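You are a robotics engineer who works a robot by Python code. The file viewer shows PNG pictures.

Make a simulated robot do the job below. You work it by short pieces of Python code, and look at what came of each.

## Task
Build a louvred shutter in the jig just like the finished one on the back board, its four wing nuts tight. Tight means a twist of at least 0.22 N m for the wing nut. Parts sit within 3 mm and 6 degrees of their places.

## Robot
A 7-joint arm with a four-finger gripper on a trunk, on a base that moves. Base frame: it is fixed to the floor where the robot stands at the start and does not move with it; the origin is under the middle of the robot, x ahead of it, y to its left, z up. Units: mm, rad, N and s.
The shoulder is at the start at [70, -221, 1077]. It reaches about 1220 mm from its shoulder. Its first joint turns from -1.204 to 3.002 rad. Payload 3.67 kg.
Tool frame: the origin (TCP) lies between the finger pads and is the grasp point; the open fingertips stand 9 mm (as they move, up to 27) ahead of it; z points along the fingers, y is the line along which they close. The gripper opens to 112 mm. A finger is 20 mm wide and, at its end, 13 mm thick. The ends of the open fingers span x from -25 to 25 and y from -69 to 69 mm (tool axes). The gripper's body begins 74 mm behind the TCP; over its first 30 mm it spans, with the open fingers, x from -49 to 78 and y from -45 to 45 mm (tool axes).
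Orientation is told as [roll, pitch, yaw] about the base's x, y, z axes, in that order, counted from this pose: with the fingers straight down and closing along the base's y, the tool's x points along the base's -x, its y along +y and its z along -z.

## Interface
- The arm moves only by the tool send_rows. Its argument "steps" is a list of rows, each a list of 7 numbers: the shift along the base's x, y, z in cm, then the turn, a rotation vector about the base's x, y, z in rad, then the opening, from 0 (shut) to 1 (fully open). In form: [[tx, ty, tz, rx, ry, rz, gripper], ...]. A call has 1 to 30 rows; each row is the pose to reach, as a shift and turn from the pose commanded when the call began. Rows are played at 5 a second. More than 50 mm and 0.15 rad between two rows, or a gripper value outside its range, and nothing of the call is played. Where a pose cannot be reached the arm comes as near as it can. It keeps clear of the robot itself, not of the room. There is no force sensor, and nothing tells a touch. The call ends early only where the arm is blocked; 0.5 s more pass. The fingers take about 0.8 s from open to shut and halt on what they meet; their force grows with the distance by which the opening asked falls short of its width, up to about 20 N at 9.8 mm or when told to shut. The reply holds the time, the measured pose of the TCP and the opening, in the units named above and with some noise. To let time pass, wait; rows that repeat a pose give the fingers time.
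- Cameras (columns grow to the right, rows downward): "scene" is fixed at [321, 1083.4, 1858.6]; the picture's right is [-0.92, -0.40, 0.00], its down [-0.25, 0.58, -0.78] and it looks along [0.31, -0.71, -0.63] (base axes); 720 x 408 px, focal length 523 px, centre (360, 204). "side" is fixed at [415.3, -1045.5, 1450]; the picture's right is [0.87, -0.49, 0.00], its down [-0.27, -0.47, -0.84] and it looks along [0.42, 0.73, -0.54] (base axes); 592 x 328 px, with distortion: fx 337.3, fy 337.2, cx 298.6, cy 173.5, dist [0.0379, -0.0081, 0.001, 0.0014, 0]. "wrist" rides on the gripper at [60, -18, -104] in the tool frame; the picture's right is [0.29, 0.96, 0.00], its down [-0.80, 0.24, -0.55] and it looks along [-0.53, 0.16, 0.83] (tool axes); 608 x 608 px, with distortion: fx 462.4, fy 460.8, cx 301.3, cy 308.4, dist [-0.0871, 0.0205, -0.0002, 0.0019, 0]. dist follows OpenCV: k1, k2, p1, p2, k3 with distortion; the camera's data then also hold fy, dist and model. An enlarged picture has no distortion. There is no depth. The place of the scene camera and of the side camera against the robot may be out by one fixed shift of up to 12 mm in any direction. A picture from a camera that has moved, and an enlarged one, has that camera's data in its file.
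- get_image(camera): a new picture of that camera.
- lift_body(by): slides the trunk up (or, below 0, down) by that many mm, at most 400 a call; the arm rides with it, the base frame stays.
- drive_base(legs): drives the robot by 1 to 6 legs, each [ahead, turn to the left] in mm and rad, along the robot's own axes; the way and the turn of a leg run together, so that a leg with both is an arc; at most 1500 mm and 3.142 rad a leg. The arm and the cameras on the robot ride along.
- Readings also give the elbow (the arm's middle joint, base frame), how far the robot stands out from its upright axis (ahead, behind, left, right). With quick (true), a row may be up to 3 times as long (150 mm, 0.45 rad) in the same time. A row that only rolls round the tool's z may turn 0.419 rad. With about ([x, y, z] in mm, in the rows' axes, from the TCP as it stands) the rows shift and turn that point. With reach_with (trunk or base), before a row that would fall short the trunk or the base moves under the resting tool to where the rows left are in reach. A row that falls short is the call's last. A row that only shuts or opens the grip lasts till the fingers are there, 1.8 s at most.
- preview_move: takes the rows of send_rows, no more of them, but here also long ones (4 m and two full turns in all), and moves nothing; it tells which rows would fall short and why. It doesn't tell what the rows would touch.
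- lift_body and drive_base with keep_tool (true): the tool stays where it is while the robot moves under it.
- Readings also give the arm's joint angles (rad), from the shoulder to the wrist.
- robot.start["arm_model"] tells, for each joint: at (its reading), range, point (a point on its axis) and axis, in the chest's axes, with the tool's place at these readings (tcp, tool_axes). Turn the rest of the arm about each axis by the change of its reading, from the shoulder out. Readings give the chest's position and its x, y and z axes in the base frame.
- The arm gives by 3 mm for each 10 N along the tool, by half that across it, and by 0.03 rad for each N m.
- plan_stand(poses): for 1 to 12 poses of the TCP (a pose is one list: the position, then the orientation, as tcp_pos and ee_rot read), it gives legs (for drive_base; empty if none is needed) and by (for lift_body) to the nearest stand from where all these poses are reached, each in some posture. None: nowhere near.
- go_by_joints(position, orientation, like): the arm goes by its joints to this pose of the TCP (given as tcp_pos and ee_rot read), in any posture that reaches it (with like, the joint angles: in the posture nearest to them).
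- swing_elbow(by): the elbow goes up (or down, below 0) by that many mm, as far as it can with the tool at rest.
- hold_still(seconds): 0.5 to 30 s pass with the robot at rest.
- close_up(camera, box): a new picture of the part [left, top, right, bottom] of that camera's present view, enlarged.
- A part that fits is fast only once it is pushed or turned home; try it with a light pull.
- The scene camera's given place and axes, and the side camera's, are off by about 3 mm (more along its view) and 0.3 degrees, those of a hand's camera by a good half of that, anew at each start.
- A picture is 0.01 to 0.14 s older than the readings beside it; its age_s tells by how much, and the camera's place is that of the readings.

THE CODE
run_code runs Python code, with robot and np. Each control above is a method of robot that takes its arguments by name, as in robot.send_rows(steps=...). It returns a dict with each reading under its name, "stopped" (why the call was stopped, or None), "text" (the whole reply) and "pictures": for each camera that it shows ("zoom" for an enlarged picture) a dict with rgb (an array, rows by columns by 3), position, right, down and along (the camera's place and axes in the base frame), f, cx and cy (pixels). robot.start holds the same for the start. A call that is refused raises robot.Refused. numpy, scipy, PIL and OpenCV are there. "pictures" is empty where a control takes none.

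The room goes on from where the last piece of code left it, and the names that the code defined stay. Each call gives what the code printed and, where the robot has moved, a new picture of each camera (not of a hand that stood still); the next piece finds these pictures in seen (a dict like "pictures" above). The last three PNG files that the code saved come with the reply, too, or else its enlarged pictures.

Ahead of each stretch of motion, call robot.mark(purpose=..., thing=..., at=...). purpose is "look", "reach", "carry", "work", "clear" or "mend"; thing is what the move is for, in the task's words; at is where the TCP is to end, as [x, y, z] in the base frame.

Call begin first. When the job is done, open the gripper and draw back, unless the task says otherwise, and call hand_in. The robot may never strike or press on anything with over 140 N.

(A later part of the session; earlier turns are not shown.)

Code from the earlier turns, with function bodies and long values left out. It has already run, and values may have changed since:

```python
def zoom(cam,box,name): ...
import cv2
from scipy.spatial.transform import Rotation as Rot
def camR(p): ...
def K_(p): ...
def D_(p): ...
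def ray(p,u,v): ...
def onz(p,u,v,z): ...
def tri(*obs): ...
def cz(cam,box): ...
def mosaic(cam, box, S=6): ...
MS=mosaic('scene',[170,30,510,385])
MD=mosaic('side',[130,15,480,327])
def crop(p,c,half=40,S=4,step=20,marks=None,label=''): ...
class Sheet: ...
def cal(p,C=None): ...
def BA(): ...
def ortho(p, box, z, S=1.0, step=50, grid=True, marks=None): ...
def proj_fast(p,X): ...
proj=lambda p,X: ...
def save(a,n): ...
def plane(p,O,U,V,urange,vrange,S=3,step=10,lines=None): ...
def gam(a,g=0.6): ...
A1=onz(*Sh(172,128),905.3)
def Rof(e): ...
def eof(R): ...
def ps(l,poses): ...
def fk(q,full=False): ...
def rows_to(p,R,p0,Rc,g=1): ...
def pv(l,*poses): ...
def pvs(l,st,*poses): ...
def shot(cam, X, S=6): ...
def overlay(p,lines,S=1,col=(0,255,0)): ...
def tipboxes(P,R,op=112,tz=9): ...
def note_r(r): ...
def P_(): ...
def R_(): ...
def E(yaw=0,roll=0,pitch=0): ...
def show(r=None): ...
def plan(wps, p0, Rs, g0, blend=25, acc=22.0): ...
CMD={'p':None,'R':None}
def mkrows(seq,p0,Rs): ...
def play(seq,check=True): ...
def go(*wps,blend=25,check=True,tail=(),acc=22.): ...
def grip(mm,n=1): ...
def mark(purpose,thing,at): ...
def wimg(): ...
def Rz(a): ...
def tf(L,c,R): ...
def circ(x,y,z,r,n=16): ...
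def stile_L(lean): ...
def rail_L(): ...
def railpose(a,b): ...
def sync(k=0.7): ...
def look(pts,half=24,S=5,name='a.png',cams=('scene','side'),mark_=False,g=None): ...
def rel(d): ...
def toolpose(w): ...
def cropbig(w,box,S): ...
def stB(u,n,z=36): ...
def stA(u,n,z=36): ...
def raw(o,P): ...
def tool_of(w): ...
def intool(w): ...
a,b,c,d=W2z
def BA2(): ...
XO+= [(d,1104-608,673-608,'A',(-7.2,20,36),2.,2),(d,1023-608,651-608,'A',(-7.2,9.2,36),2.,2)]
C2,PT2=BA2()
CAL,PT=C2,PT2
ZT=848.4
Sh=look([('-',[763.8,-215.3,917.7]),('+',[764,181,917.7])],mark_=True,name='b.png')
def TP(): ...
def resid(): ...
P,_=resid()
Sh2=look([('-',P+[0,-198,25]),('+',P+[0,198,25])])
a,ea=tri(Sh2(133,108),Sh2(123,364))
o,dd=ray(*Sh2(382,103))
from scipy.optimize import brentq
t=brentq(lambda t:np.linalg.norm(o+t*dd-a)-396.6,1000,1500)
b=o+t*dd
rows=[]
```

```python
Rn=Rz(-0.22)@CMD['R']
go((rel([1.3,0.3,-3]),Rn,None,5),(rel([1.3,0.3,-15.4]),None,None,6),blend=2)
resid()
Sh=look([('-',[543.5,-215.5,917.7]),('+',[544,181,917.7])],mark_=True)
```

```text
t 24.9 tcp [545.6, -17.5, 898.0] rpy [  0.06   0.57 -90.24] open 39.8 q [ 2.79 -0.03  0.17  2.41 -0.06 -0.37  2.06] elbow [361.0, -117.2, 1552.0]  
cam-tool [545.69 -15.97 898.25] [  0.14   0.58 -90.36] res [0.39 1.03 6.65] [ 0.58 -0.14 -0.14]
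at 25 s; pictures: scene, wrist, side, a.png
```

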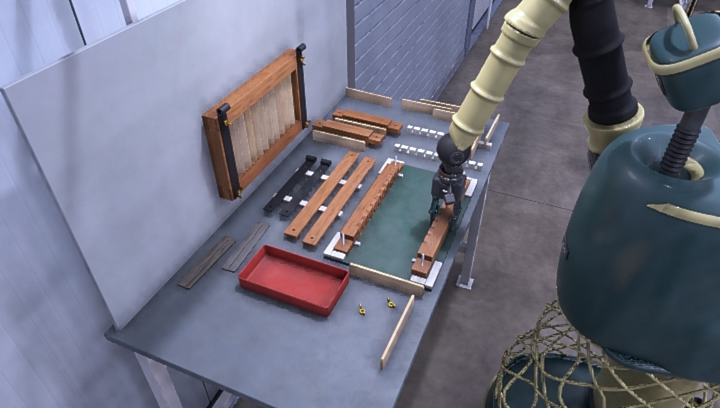

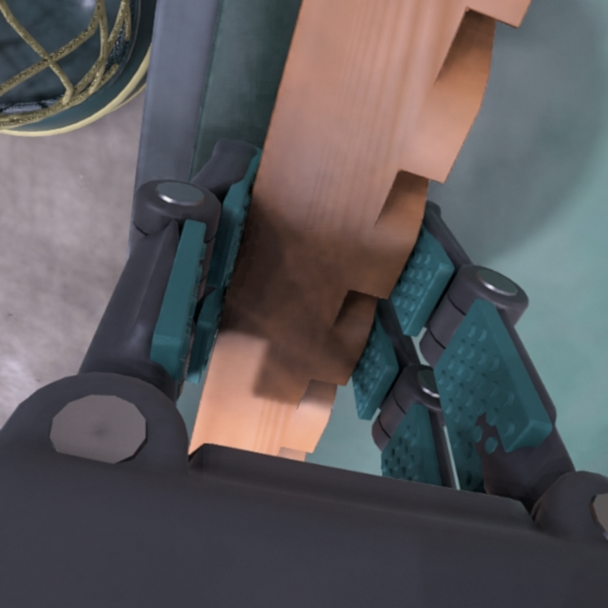

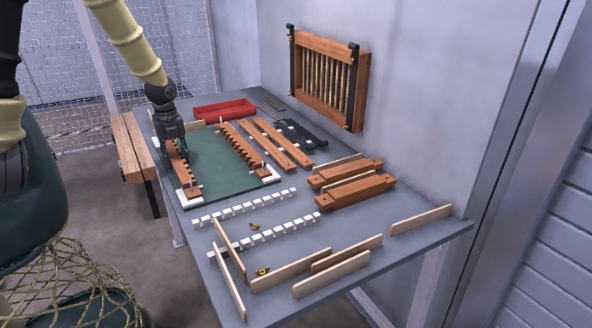

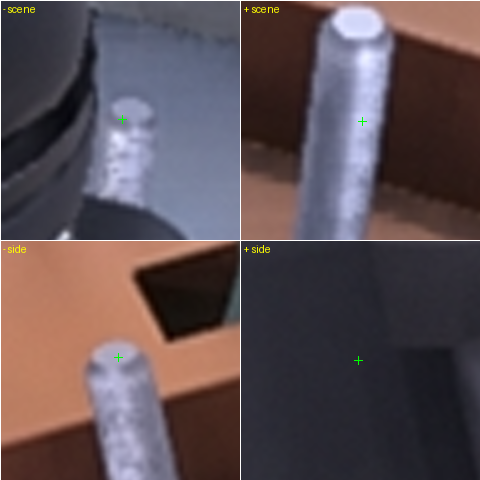

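```python
a,ea=tri(Sh(131,107),Sh(116,352))
o,dd=ray(*Sh(356,22))
t=brentq(lambda t:np.linalg.norm(o+t*dd-a)-396.6,1000,1500);b=o+t*dd
print(a,ea,b)
p=shot('scene',[544,175,875]);save(gam(p['rgb'],.8),'a.png')
p=shot('side',[544,-200,875]);save(gam(p['rgb'],.8),'b.png')
```

```text
[ 543.09 -216.34  918.88] [0.2, 0.2] [545.65 180.15 927.95]
at 25 s; pictures: a.png, b.png
```

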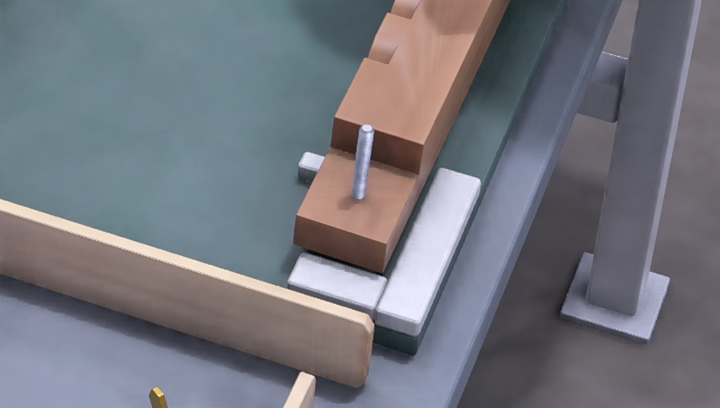

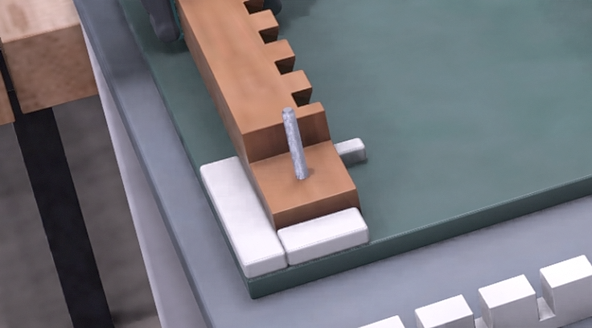

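```python
mark('mend','left stile',[544,-17,892])
Rn=Rz(0.33)@CMD['R']
go((rel([0,0,4.5]),None,None,5),(rel([-1.1,-0.6,4.5]),Rn,None,1.0),(rel([-1.1,-0.6,3]),None,None,2),blend=0.3)
resid()
Sh=look([('-',[543.5,-215.5,917.7]),('+',[544,181,917.7])],mark_=True)
```

```text
t 25.9 tcp [545.5, -17.3, 897.4] rpy [  0.17   0.46 -90.13] open 39.8 q [ 2.79 -0.04  0.17  2.42 -0.06 -0.37  2.06] elbow [358.3, -114.3, 1553.0]  
cam-tool [545.83 -15.93 896.64] [  0.2    0.41 -90.22] res [1.63 1.67 2.04] [ 0.41 -0.2  -0.33]
at 26 s; pictures: scene, wrist, side, a.png
```

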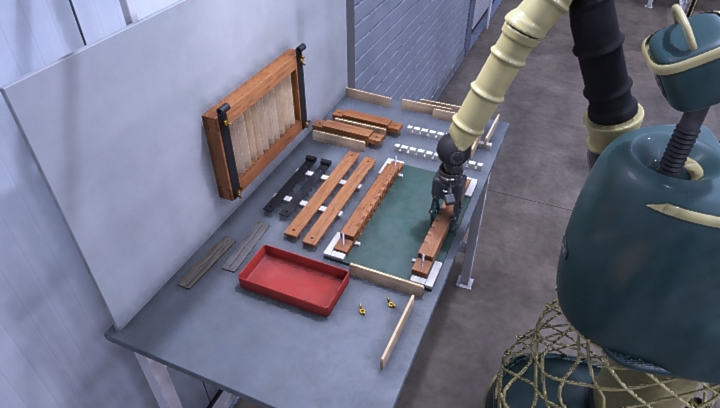

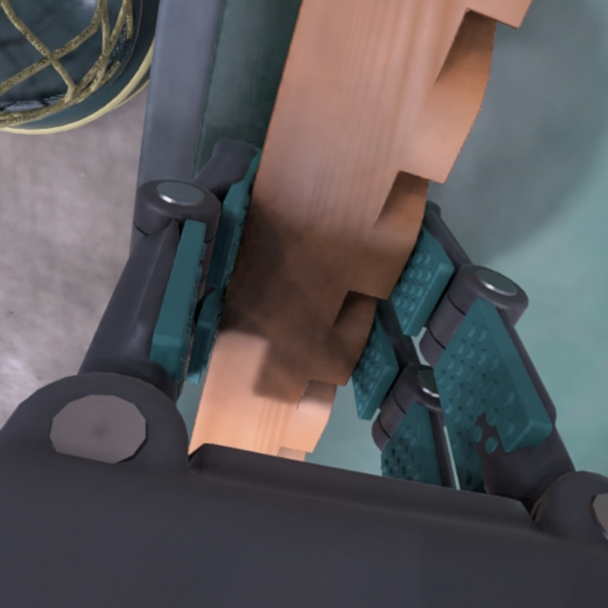

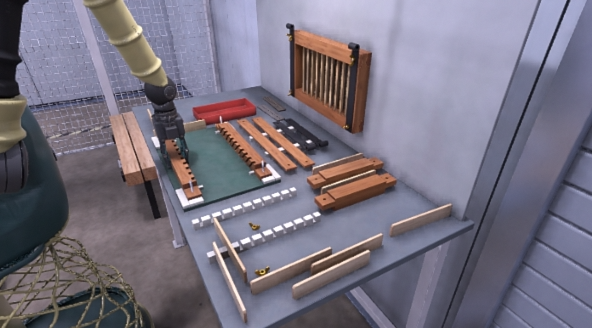

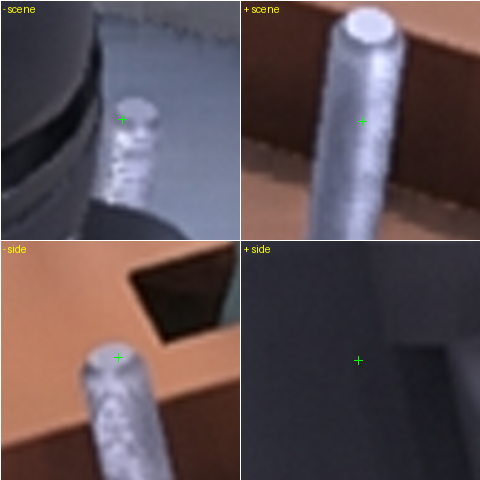

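```python
a,ea=tri(Sh(137,107),Sh(111,355))
o,dd=ray(*Sh(369,24))
t=brentq(lambda t:np.linalg.norm(o+t*dd-a)-396.6,1000,1500);b=o+t*dd
print(a,ea,b)
p=shot('scene',[544,175,875]);q=shot('side',[544,-200,875])
save(np.hstack([gam(ortho(p,(510,590,130,230),870.4,S=7,step=10),.7),gam(ortho(q,(510,590,-260,-160),870.4,S=7,step=10),.7)]),'a.png')
```

```text
[ 542.55 -216.59  918.87] [0.2, 0.2] [544.6  179.9  927.89]
at 26 s; pictures: a.png
```

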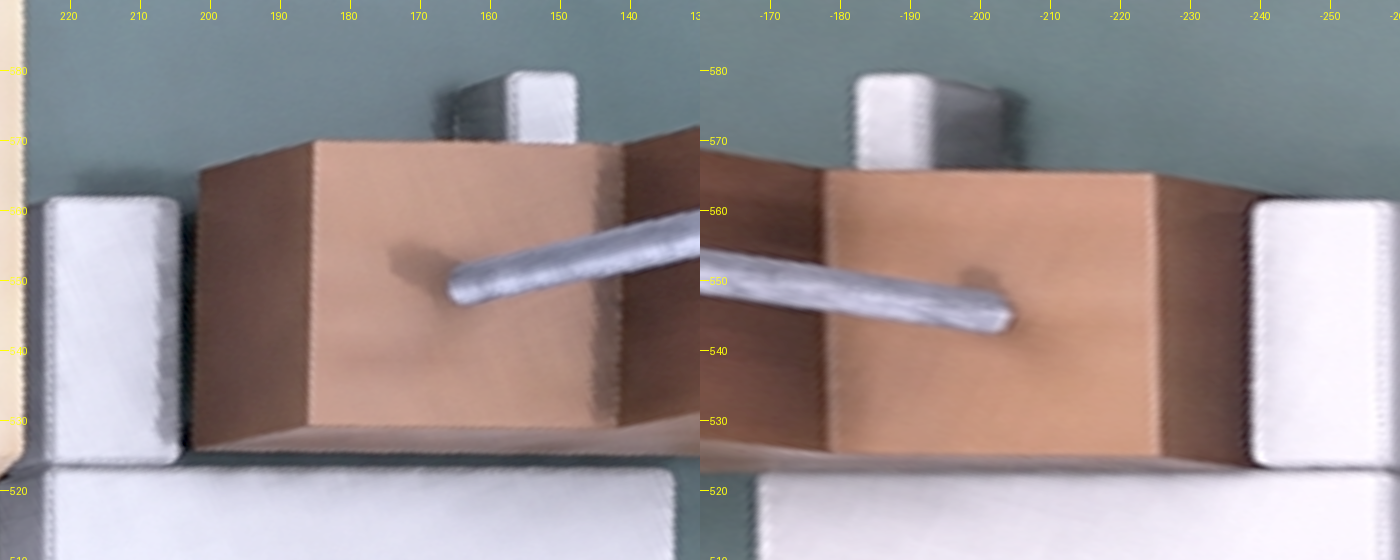

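```python
go((rel([0,0,4]),None,None,5))
resid()
Sh=look([('-',[543.5,-215.5,919.7]),('+',[544,181,929.7])],mark_=True,name='b.png')
p=shot('scene',[544,175,875]);q=shot('side',[544,-200,875])
save(np.hstack([gam(ortho(p,(510,590,130,230),873,S=7,step=10),.7),gam(ortho(q,(510,590,-260,-160),870.4,S=7,step=10),.7)]),'a.png')
```

```text
t 26.6 tcp [544.9, -17.4, 899.5] rpy [ -0.06   0.11 -89.84] open 39.8 q [ 2.79 -0.04  0.18  2.41 -0.06 -0.38  2.05] elbow [353.6, -115.8, 1553.9]  
cam-tool [544.77 -17.72 898.63] [ -0.11   0.03 -89.93] res [ 0.57 -0.12  0.03] [ 0.03  0.11 -0.04]
at 27 s; pictures: scene, wrist, side, b.png, a.png
```

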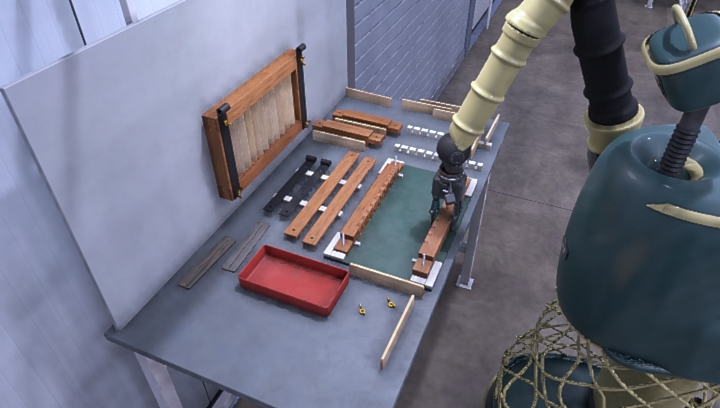

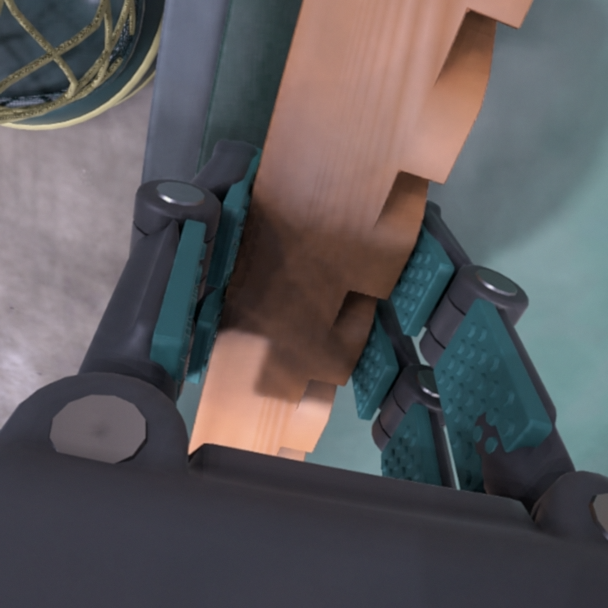

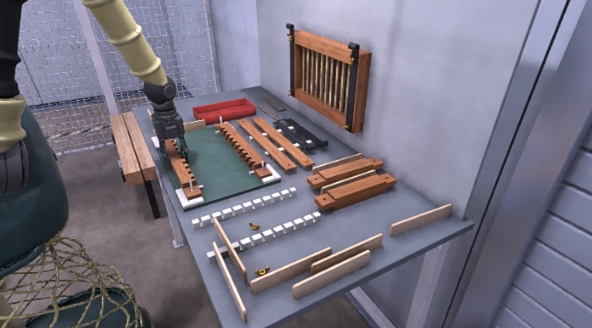

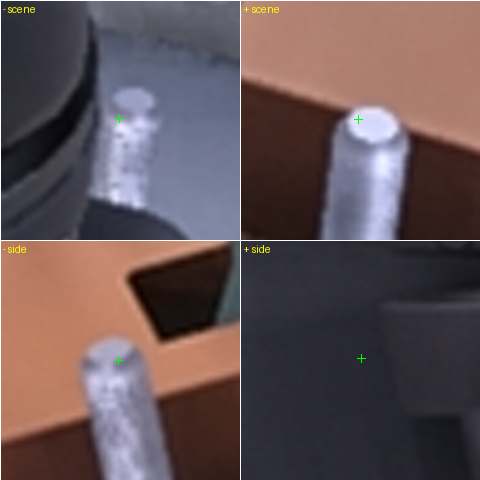

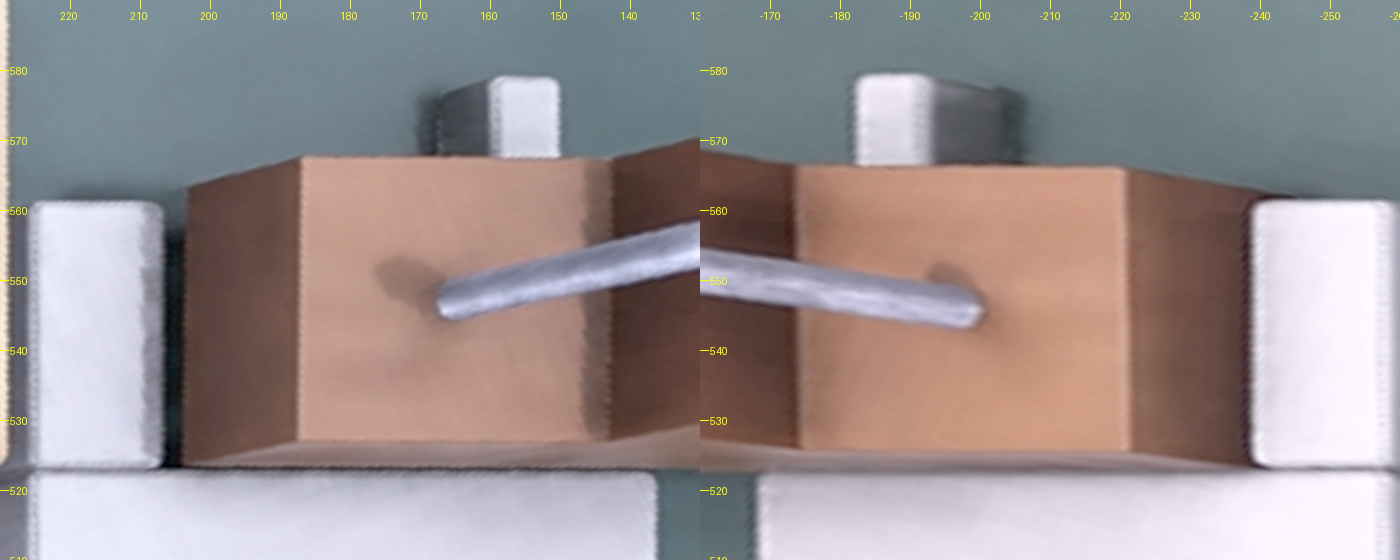

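```python
go((rel([0,0.2,-7.5]),None,None,3))
resid()
Sh=look([('-',[543.5,-215.5,917.7]),('+',[544,181,917.7])],mark_=True)
```

```text
t 27.5 tcp [543.8, -17.2, 892.4] rpy [ -0.17  -0.46 -89.9 ] open 39.8 q [ 2.77 -0.05  0.17  2.41 -0.06 -0.37  2.05] elbow [364.5, -106.9, 1550.9]  
cam-tool [544.38 -16.57 891.6 ] [ -0.28  -0.37 -90.01] res [0.18 0.83 0.5 ] [-0.37  0.28 -0.12]
at 27 s; pictures: scene, wrist, side, a.png
```

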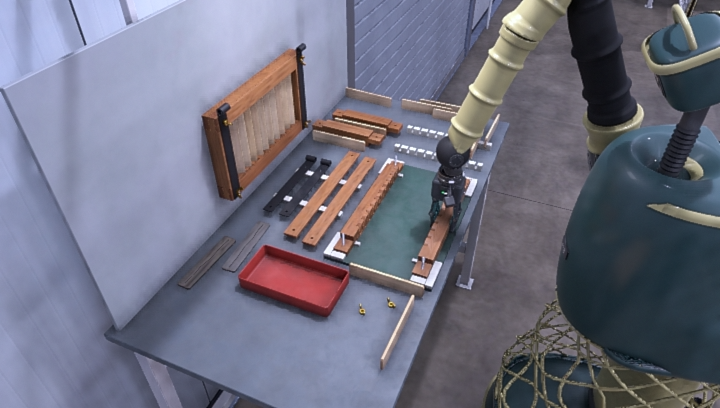

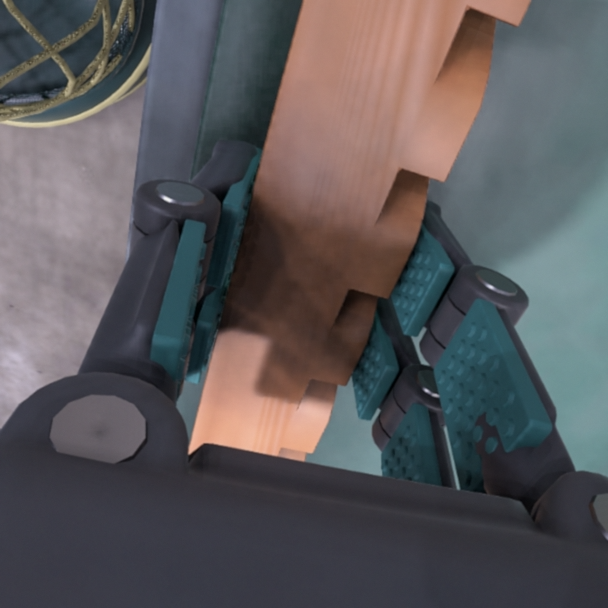

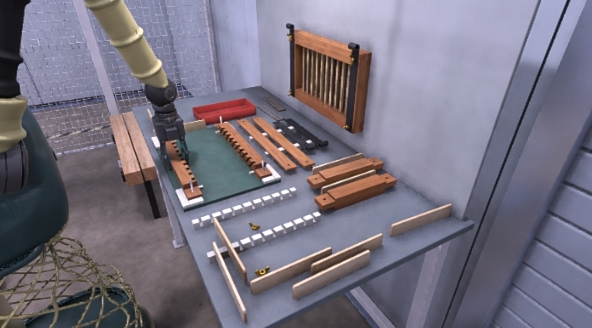

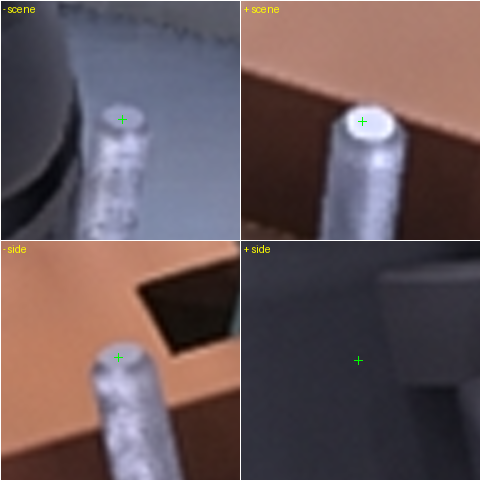

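```python
def railpose(a,b):
    c=(a+b)/2;c[2]=ZT;return c,np.degrees(np.arctan2(*(b-a)[1::-1]))
c1,y1=railpose(PT['r1n'],PT['r1f']);c2,y2=railpose(PT['r2n'],PT['r2f']);print(c1,y1,c2,y2)
mark('clear','left stile',[544,-17,960])
grip(54)
mark('reach','first rail',[c2[0],c2[1],894])
go((rel([0,0,85]),None,54,35),([c2[0]-30,c2[1],985],E(y2),53),([c2[0],c2[1],935],E(y2),53,30),blend=40)
P,R=resid()
w=wimg()
save(overlay(w,tf(rail_L(),c2,Rz(y2))+tipboxes(P,R,53,25.2),S=1.5),'a.png')
Sh=look([('n-',[543.5,-215.5,917.7]),('n+',[544,181,917.7]),('f-',[764,-215.3,917.7]),('f+',[764,181,917.7])],mark_=True,name='b.png')
```

```text
[ 956.11 -439.19  848.4 ] -1.0009315858853043 [ 989.31 -343.84  848.4 ] -1.3899512516780452
t 28.0 tcp [543.3, -18.5, 891.0] rpy [ -0.52   0.11 -89.95] open 54.1 q [ 2.77 -0.04  0.17  2.41 -0.06 -0.36  2.05] elbow [366.5, -115.5, 1548.6]  
t 32.5 tcp [989.7, -345.5, 937.4] rpy [-0.23  0.46 -1.43] open 54.1 q [ 2.33  0.68  0.24  1.26 -0.71 -1.15  0.26] elbow [550.8, -424.4, 1334.2]  
cam-tool [ 988.43 -345.79  936.55] [-0.22  0.37 -1.37] res [-0.87 -1.95  1.55] [-0.21  0.38  0.02]
at 33 s; pictures: scene, wrist, side, a.png, b.png
```

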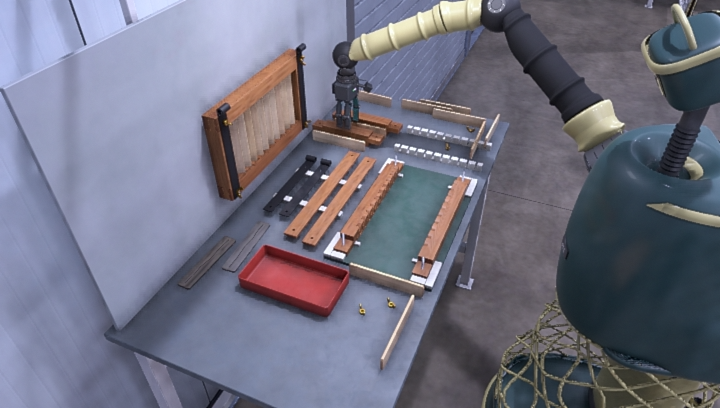

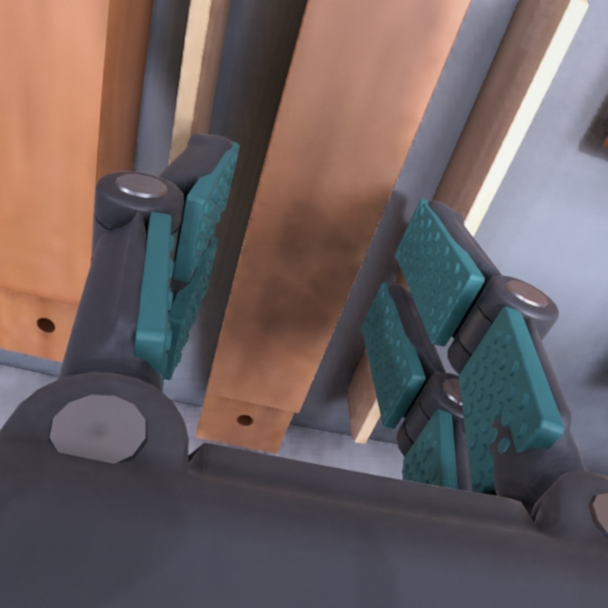

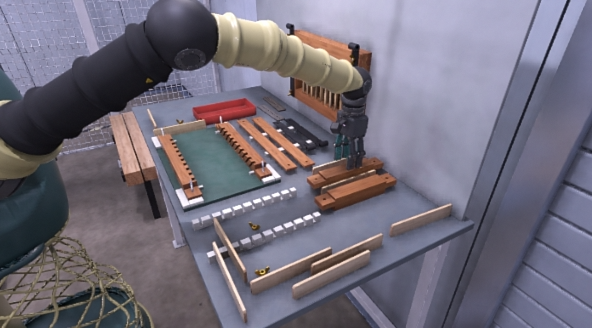

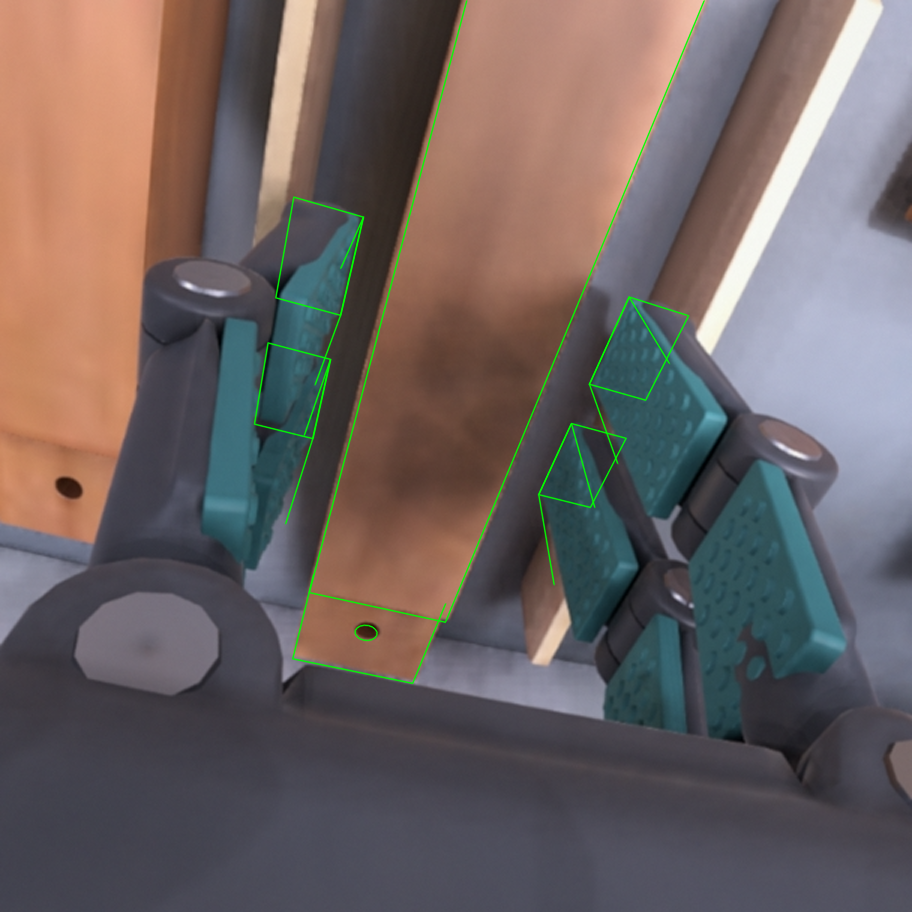

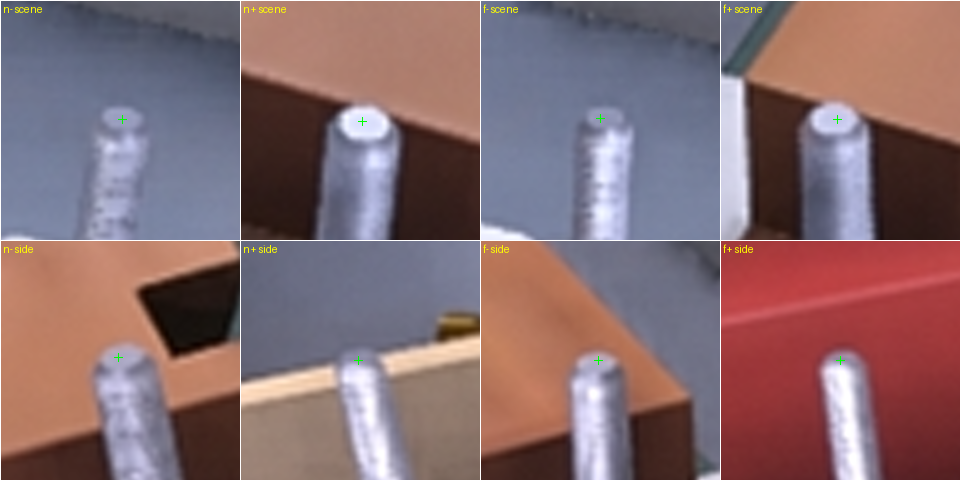

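```python
STUD={}
for k,cs,cd in(('n-',(122,118),(122,357)),('n+',(364,123),(359,358)),('f-',(604,118),(597,360)),('f+',(834,119),(842,358))):
    STUD[k],e=tri(Sh(*cs),Sh(*cd));print(k,STUD[k],e)
go(([c2[0]+0.5,c2[1]+1.2,893],E(y2),51,25),tail=[0])
Pg,Rg=resid()
tgt=(STUD['n+']+STUD['f+'])/2
mark('carry','first rail',[tgt[0],tgt[1],906])
go((rel([0,0,75]),None,None,30),([880,-310,985],E(0)),([tgt[0],tgt[1],985],E(0)),([tgt[0],tgt[1],948.5],E(0),None,15),blend=40)
P,R=resid()
def carried(X): return P+R@Rg.T@(np.array(X)-Pg)
hn,hf=carried(PT['r2n']),carried(PT['r2f']);print(hn,hf)
Sh=look([('n',hn),('f',hf)],mark_=True)
```

```text
n- [ 543.67 -215.67  917.77] [0.1, 0.1]
n+ [543.95 181.2  917.85] [0.1, 0.1]
f- [ 763.72 -215.46  917.82] [0.1, 0.1]
f+ [764.28 181.16 917.86] [0.0, 0.0]
t 34.6 tcp [987.6, -343.6, 894.3] rpy [ 0.06 -0.06 -1.32] open 43.1 q [ 2.28  0.69  0.24  1.28 -0.73 -1.08  0.27] elbow [562.1, -423.7, 1315.0]  
cam-tool [ 989.33 -343.08  893.91] [-0.01 -0.01 -1.33] res [-0.48 -0.44  0.91] [-0.01 -0.01  0.06]
t 39.6 tcp [651.6, 180.6, 948.9] rpy [ 0.    0.17 -0.11] open 43.1 q [ 2.54  0.07  0.57  1.94 -0.52 -0.78  1.09] elbow [472.1, -132.6, 1487.4]  
cam-tool [652.13 182.16 948.72] [ 0.    0.17 -0.14] res [-1.98  0.97  0.22] [ 0.    0.17 -0.14]
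[542.04 181.79 939.49] [762.16 181.01 938.74]
at 40 s; pictures: scene, wrist, side, a.png
```

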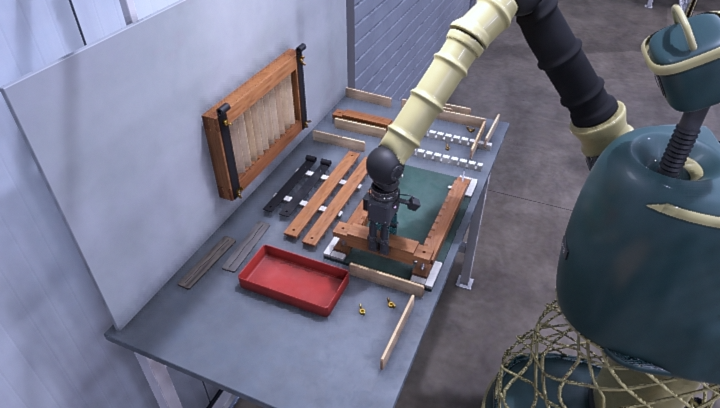

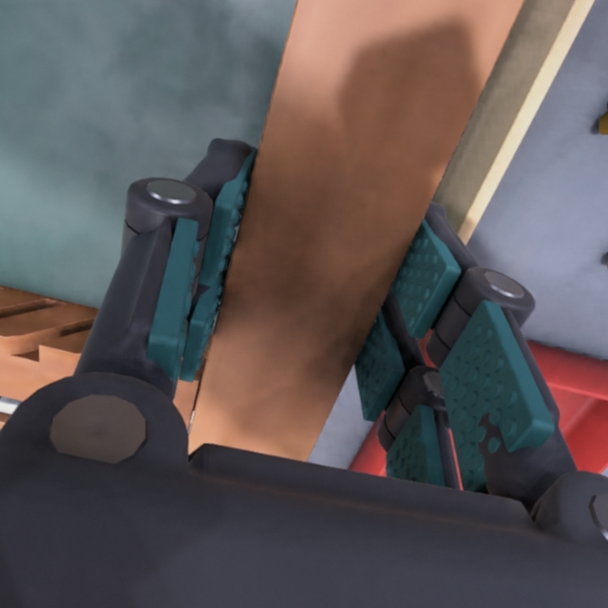

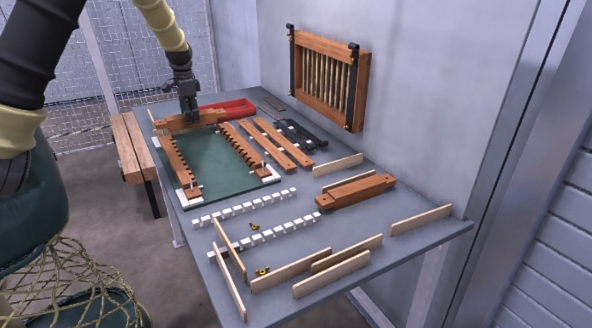

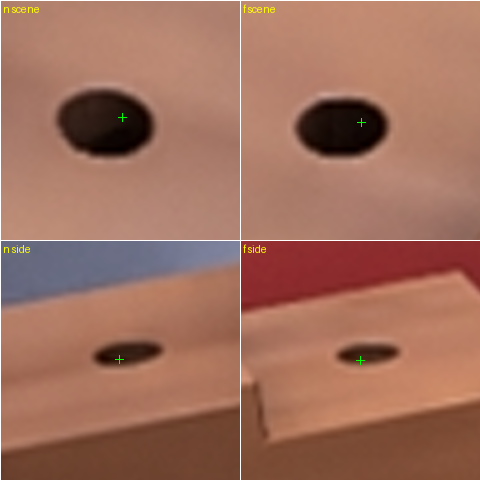

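```python
from scipy import ndimage as ndi
def blob(q,c,half=22,frac=0.5):
    u0,v0=int(round(c[0]))-half,int(round(c[1]))-half
    g=q['rgb'][v0:v0+2*half+1,u0:u0+2*half+1].astype(float).mean(2)
    g=ndi.gaussian_filter(cv2.resize(g,None,fx=4,fy=4,interpolation=cv2.INTER_CUBIC),1.5)
    n=g.shape[0];yy,xx=np.mgrid[:n,:n];rr=np.hypot(xx-n/2,yy-n/2)
    gm=np.where(rr<half*2.6,g,1e9);iy,ix=np.unravel_index(np.argmin(gm),g.shape)
    bg=np.median(g[rr<half*3.6]);th=g[iy,ix]+(bg-g[iy,ix])*frac
    lab,_=ndi.label(g<th);m=ndi.binary_fill_holes(lab==lab[iy,ix])
    return u0+(xx[m].mean()+.5)/4-.5,v0+(yy[m].mean()+.5)/4-.5,m.sum()/16
def holes(Xs,name='a.png',frac=0.6,g=None):
    out=[];items=[[],[]]
    for X in Xs:
        obs=[]
        for j,c in enumerate(('scene','side')):
            q=cal(shot(c,X));u,v,A=blob(q,proj(q,X)[0],frac=frac);obs.append((q,u,v))
            q2=dict(q);q2['rgb']=gam(q['rgb'],g) if g else q['rgb'];items[j].append((q2,(u,v),'%d'%A))
        Y,e=tri(*obs);print('hole',Y,e,' scene only',onz(*obs[0],X[2]),'side only',onz(*obs[1],X[2]));out.append((Y,obs))
    global Sh
    Sh=Sheet(items[0]+items[1],2*len(Xs),half=20,S=4,name=name,mark=True)
    return out
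def align(h,s):
    # shift (of the midpoint) and yaw that put holes h on studs s
    dm=(s[0]+s[1]-h[0]-h[1])/2
    ang=lambda a:np.degrees(np.arctan2(*(a[1]-a[0])[1::-1]))
    dy=(ang(s)-ang(h)+180)%360-180
    print('errors',(s[0]-h[0])[:2],(s[1]-h[1])[:2],'shift',dm,'yaw',round(dy,3),'dz ends',round(h[1][2]-h[0][2],2));return dm,dy
H=holes([hn,hf]);dm,dy=align([H[0][0],H[1][0]],[STUD['n+'],STUD['f+']])
```

```text
hole [543.11 183.08 939.61] [0.0, 0.0]  scene only [543.1  182.97 939.49] side only [543.17 183.41 939.49]
hole [763.42 182.39 938.87] [0.0, 0.0]  scene only [763.43 182.28 938.74] side only [763.56 182.77 938.74]
errors [ 0.85 -1.88] [ 0.86 -1.23] shift [  0.85  -1.56 -21.39] yaw 0.17 dz ends -0.74
at 40 s; pictures: a.png
```

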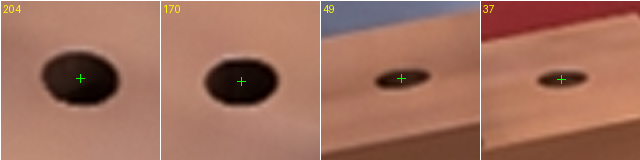

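```python
def nudge(dm,dy,dz,v=4):
    go((rel([dm[0],dm[1],dz]),Rz(dy)@CMD['R'],None,v))
nudge(dm,dy,-1.8);resid()
H=holes([H[0][0]+[dm[0],dm[1],-1.8],H[1][0]+[dm[0],dm[1],-1.8]]);dm,dy=align([H[0][0],H[1][0]],[STUD['n+'],STUD['f+']])
```

```text
t 40.2 tcp [654.1, 179.9, 947.9] rpy [-0.06  0.17  0.52] open 43.1 q [ 2.54  0.07  0.56  1.94 -0.52 -0.78  1.08] elbow [471.7, -131.6, 1487.7]  
cam-tool [652.8  180.12 947.19] [0.05 0.22 0.33] res [-2.17  0.5   0.49] [0.05 0.22 0.16]
hole [544.37 180.39 937.93] [0.1, 0.1]  scene only [544.33 180.29 937.81] side only [544.47 180.71 937.81]
hole [764.64 181.59 937.05] [0.0, 0.0]  scene only [764.57 181.64 937.07] side only [764.68 181.58 937.07]
errors [-0.41  0.82] [-0.36 -0.43] shift [ -0.39   0.2  -19.63] yaw -0.323 dz ends -0.88
at 40 s; pictures: scene, wrist, side, a.png
```

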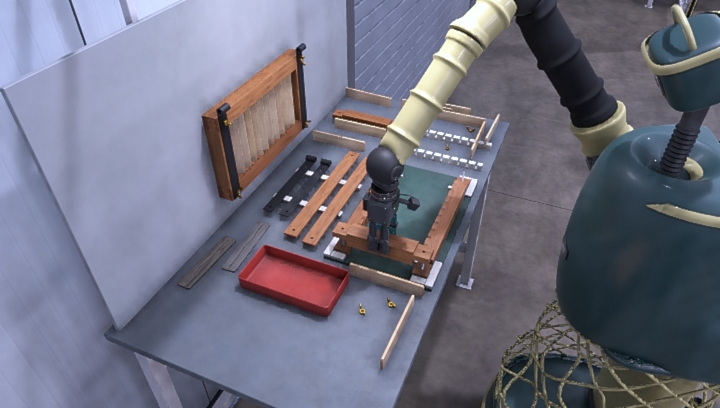

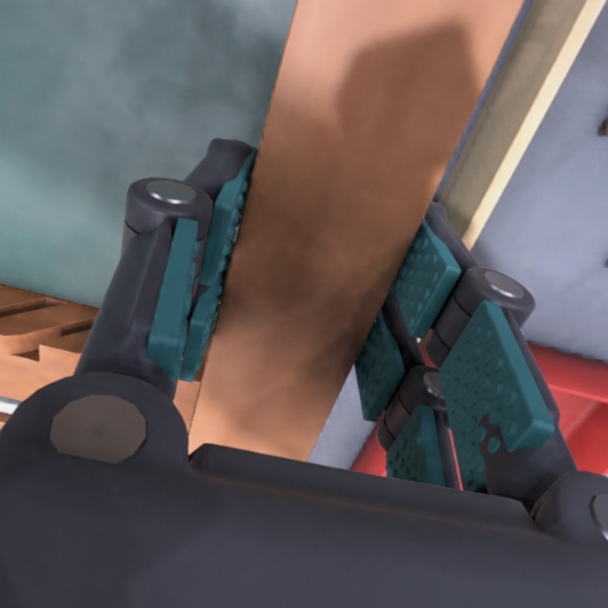

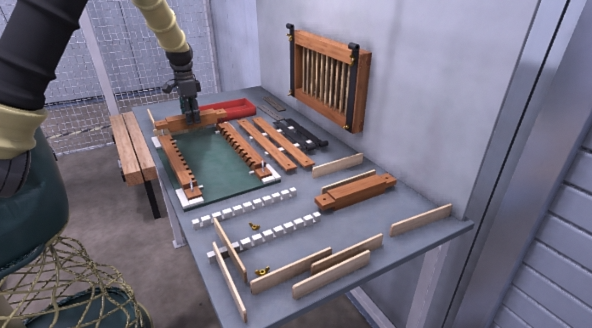

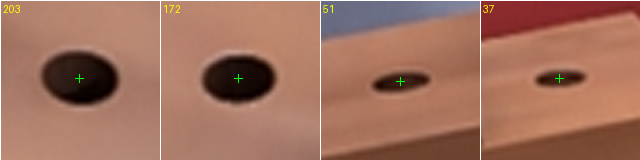

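```python
z0=TP()[0][2]
go((rel([-0.2,0.1,-7]),None,None,4))
P,R=resid()
if z0-P[2]>5.8:
    go((rel([0,0,-34.8]),None,None,12));resid()
p=shot('scene',[654,181,900],S=3);save(p['rgb'],'a.png')
```

```text
t 41.0 tcp [654.2, 179.1, 940.5] rpy [-0.11  0.17  0.17] open 43.1 q [ 2.53  0.07  0.56  1.94 -0.52 -0.77  1.08] elbow [475.9, -127.0, 1485.8]  
cam-tool [653.25 178.78 940.7 ] [-0.09  0.26  0.24] res [-1.52 -0.95  1.  ] [-0.09  0.26  0.07]
t 42.2 tcp [654.2, 178.8, 912.5] rpy [-0.11  0.06  0.11] open 43.1 q [ 2.5   0.04  0.54  1.95 -0.53 -0.71  1.09] elbow [483.9, -111.7, 1475.7]  
cam-tool [653.84 178.66 911.07] [-0.   -0.07  0.25] res [-0.93 -1.07  6.17] [-0.   -0.07  0.08]
at 42 s; pictures: scene, wrist, side, a.png
```

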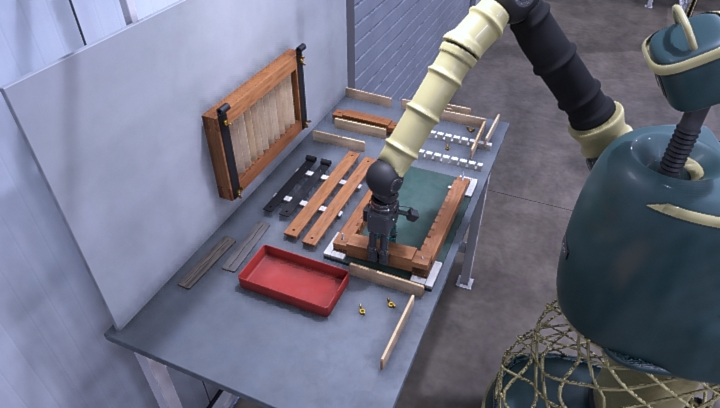

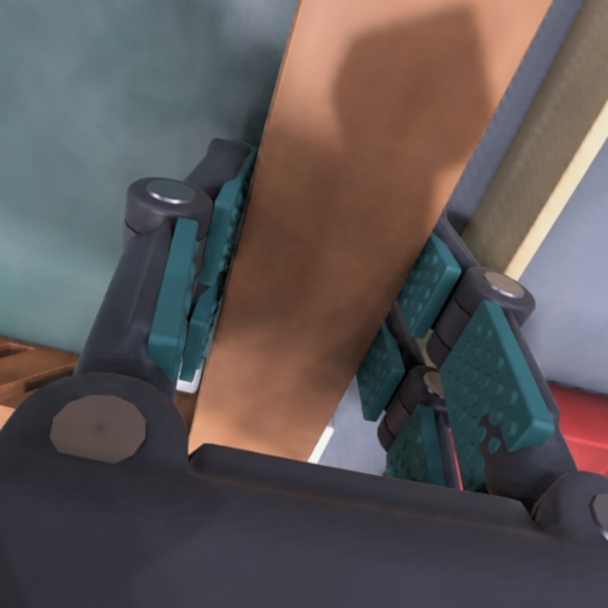

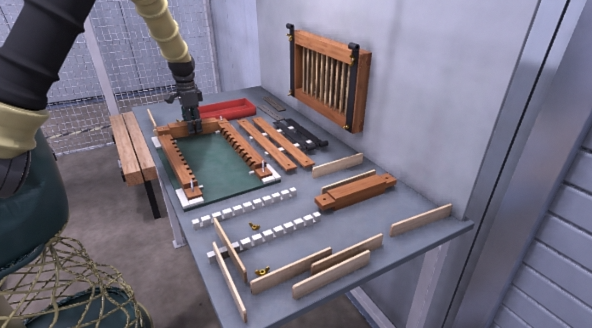

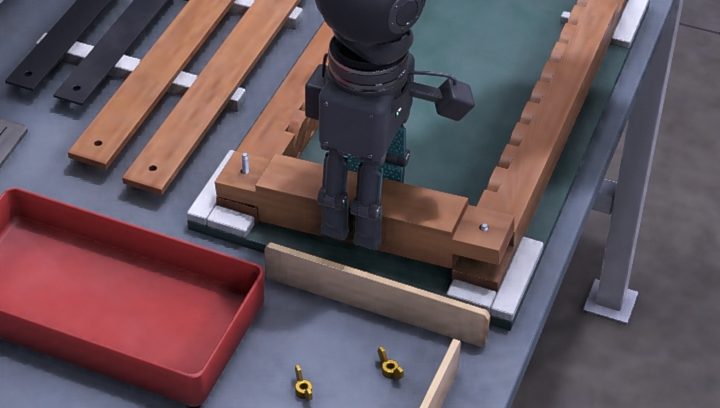

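```python
p=shot('scene',[560,190,890]);q=shot('scene',[750,190,890]);s=shot('side',[600,170,890])
L=[[(563.95,860),(563.95,878.4),(523.95,878.4)],[(744.3,860),(744.3,878.4),(784.3,878.4)]]
save(np.hstack([gam(plane(q,[0,202.2,0],[-1,0,0],[0,0,1],(-795,-700),(850,935),S=7,lines=[[(-a,b) for a,b in l] for l in L]),.6),gam(plane(p,[0,202.2,0],[-1,0,0],[0,0,1],(-610,-515),(850,935),S=7,lines=[[(-a,b) for a,b in l] for l in L]),.6)]),'a.png')
save(gam(s['rgb'],.7),'b.png')
```

```text
at 42 s; pictures: a.png, b.png
```

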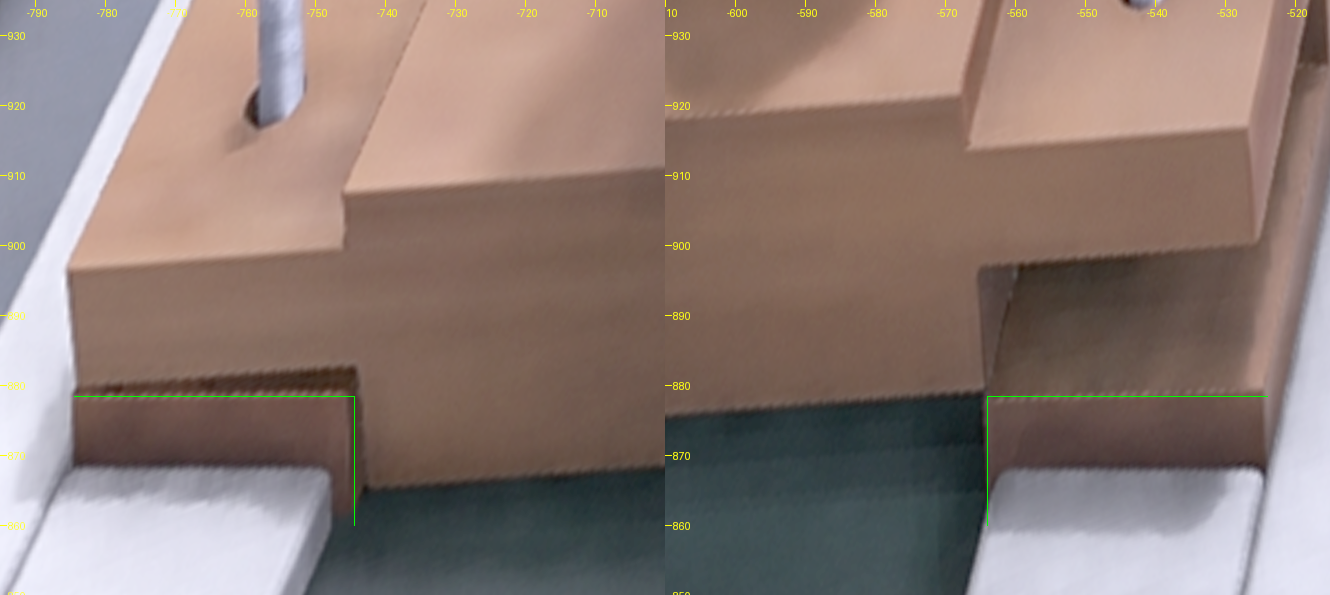

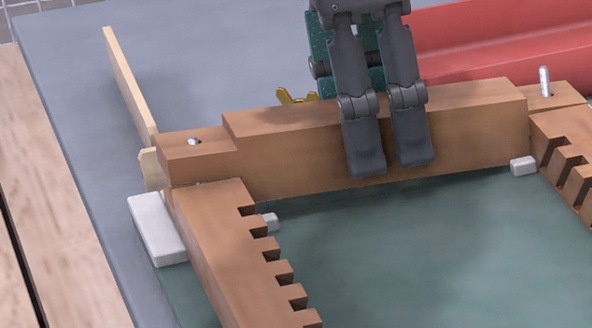

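```python
mark('mend','first rail',[654,181,906])
def Ry(a): return Rot.from_euler('y',a,degrees=True).as_matrix()
def Rx(a): return Rot.from_euler('x',a,degrees=True).as_matrix()
p1=rel([0.5,1.0,5.0]);piv=np.array([544,181,906.])
p2=piv+Ry(-4.5)@(p1-piv)+[0,0,1.5]
go((p1,None,None,5),(p2,Ry(-4.5)@CMD['R'],None,8),blend=2)
resid()
def railview(y,sgn,name='a.png'):
    cam='scene' if sgn>0 else 'side'
    p=shot(cam,[560,y,895]);q=shot(cam,[750,y,895])
    k=('n+','f+') if y>0 else('n-','f-');a,b=STUD[k[0]][0],STUD[k[1]][0]
    L=[[(a+20,860),(a+20,878.4),(a-20,878.4)],[(b-20,860),(b-20,878.4),(b+20,878.4)]]
    L=[[(-sgn*u,v) for u,v in l] for l in L]
    rg=lambda c:tuple(sorted((-sgn*(c-48),-sgn*(c+48))))
    save(np.hstack([gam(plane(pp,[0,y,0],[-sgn,0,0],[0,0,1],rg(c),(855,935),S=6,lines=L),.6) for pp,c in((q,748),(p,562))[::sgn]]),name)
railview(202.7,1)
p=shot('scene',[560,175,895]);q=shot('scene',[750,175,895]);s=shot('side',[560,170,895]);t=shot('side',[750,170,895])
save(np.hstack([gam(s['rgb'],.7),gam(t['rgb'],.7)]),'b.png')
```

```text
t 43.5 tcp [652.6, 179.8, 920.6] rpy [-0.23 -4.18  0.11] open 43.1 q [ 2.55  0.01  0.53  1.98 -0.57 -0.66  1.15] elbow [461.4, -101.1, 1489.1]  
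cam-tool [653.33 181.2  919.62] [-0.1  -4.18  0.07] res [-1.3   0.47 -0.49] [-0.09  0.32 -0.11]
at 44 s; pictures: scene, wrist, side, a.png, b.png
```

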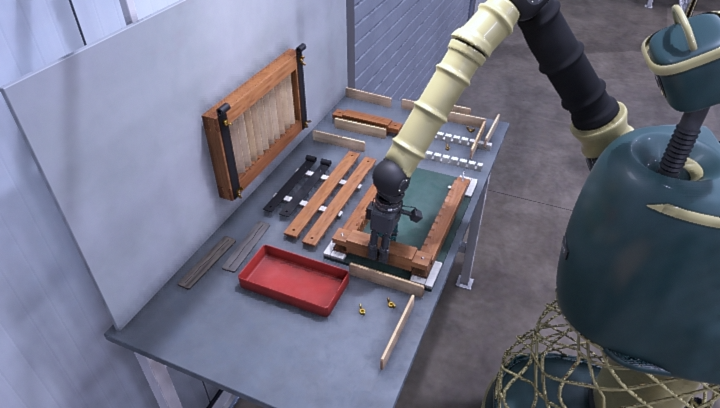

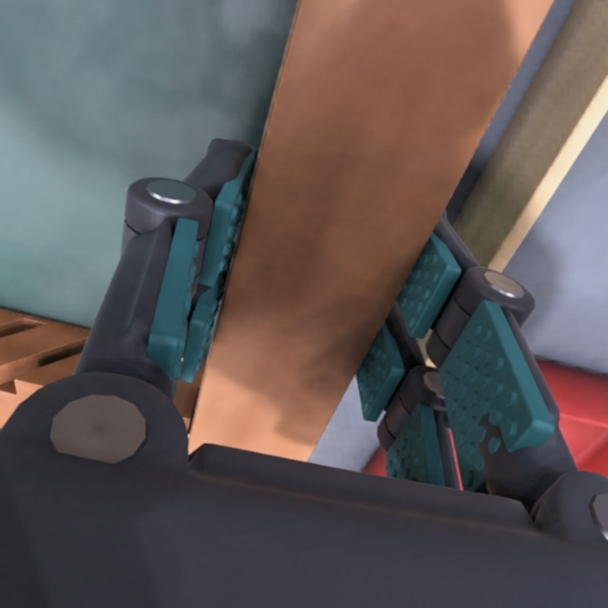

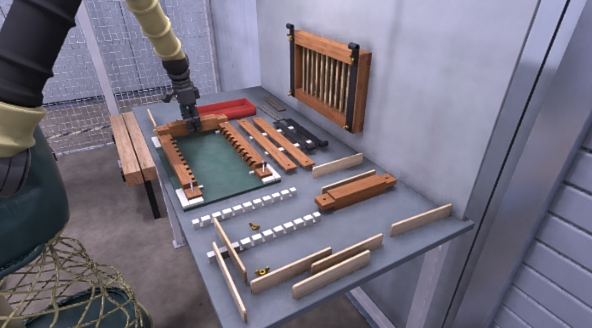

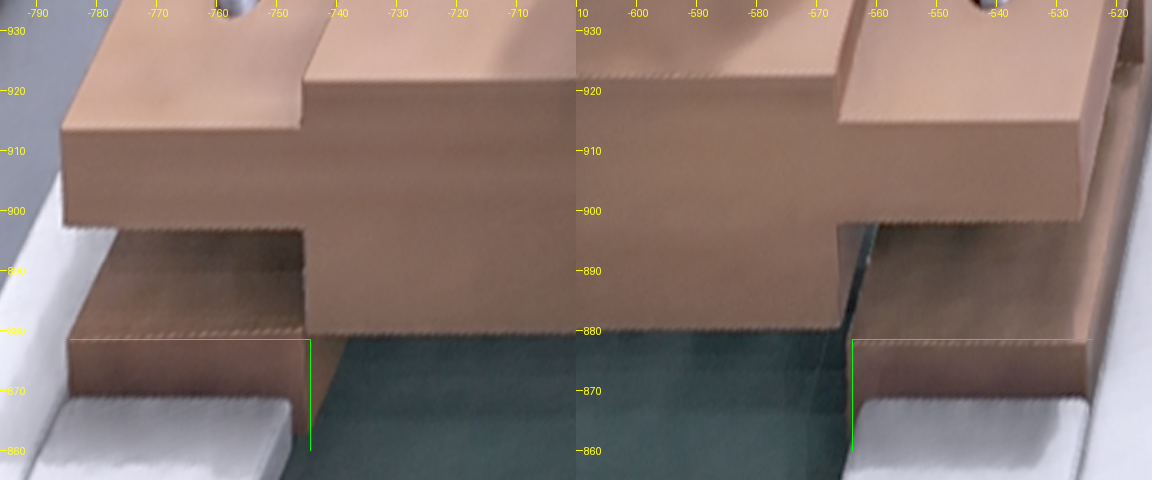

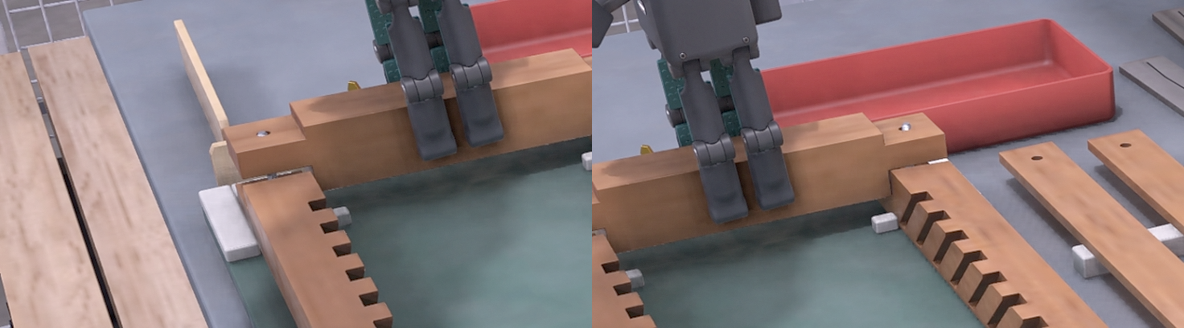

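```python
railview(159.7,-1)
```

```text
at 44 s; pictures: a.png
```

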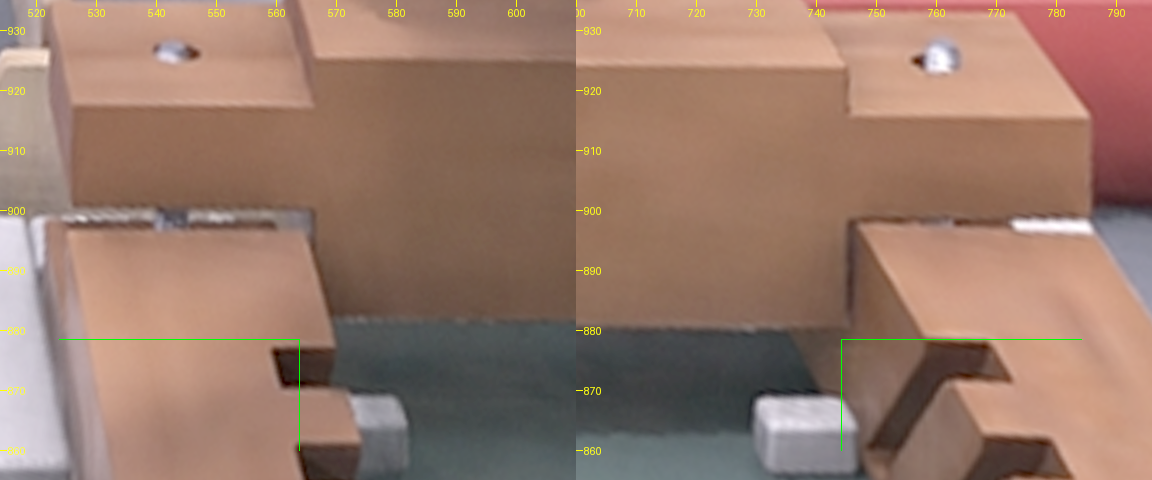

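```python
z0=TP()[0][2]
go((rel([-1.2,-0.5,0]),None,None,2),(rel([-1.2,-0.5,-5]),None,None,2.5),blend=0.5)
resid()
railview(202.7,1)
```

```text
t 44.5 tcp [653.4, 180.9, 916.9] rpy [ 0.17 -4.81  0.  ] open 43.1 q [ 2.55 -0.    0.52  1.99 -0.58 -0.64  1.15] elbow [460.1, -91.4, 1489.3]  
cam-tool [652.47 180.36 917.32] [ 0.07 -4.9   0.03] res [-0.95  0.13  2.2 ] [ 0.08 -0.4  -0.13]
at 44 s; pictures: scene, wrist, side, a.png
```

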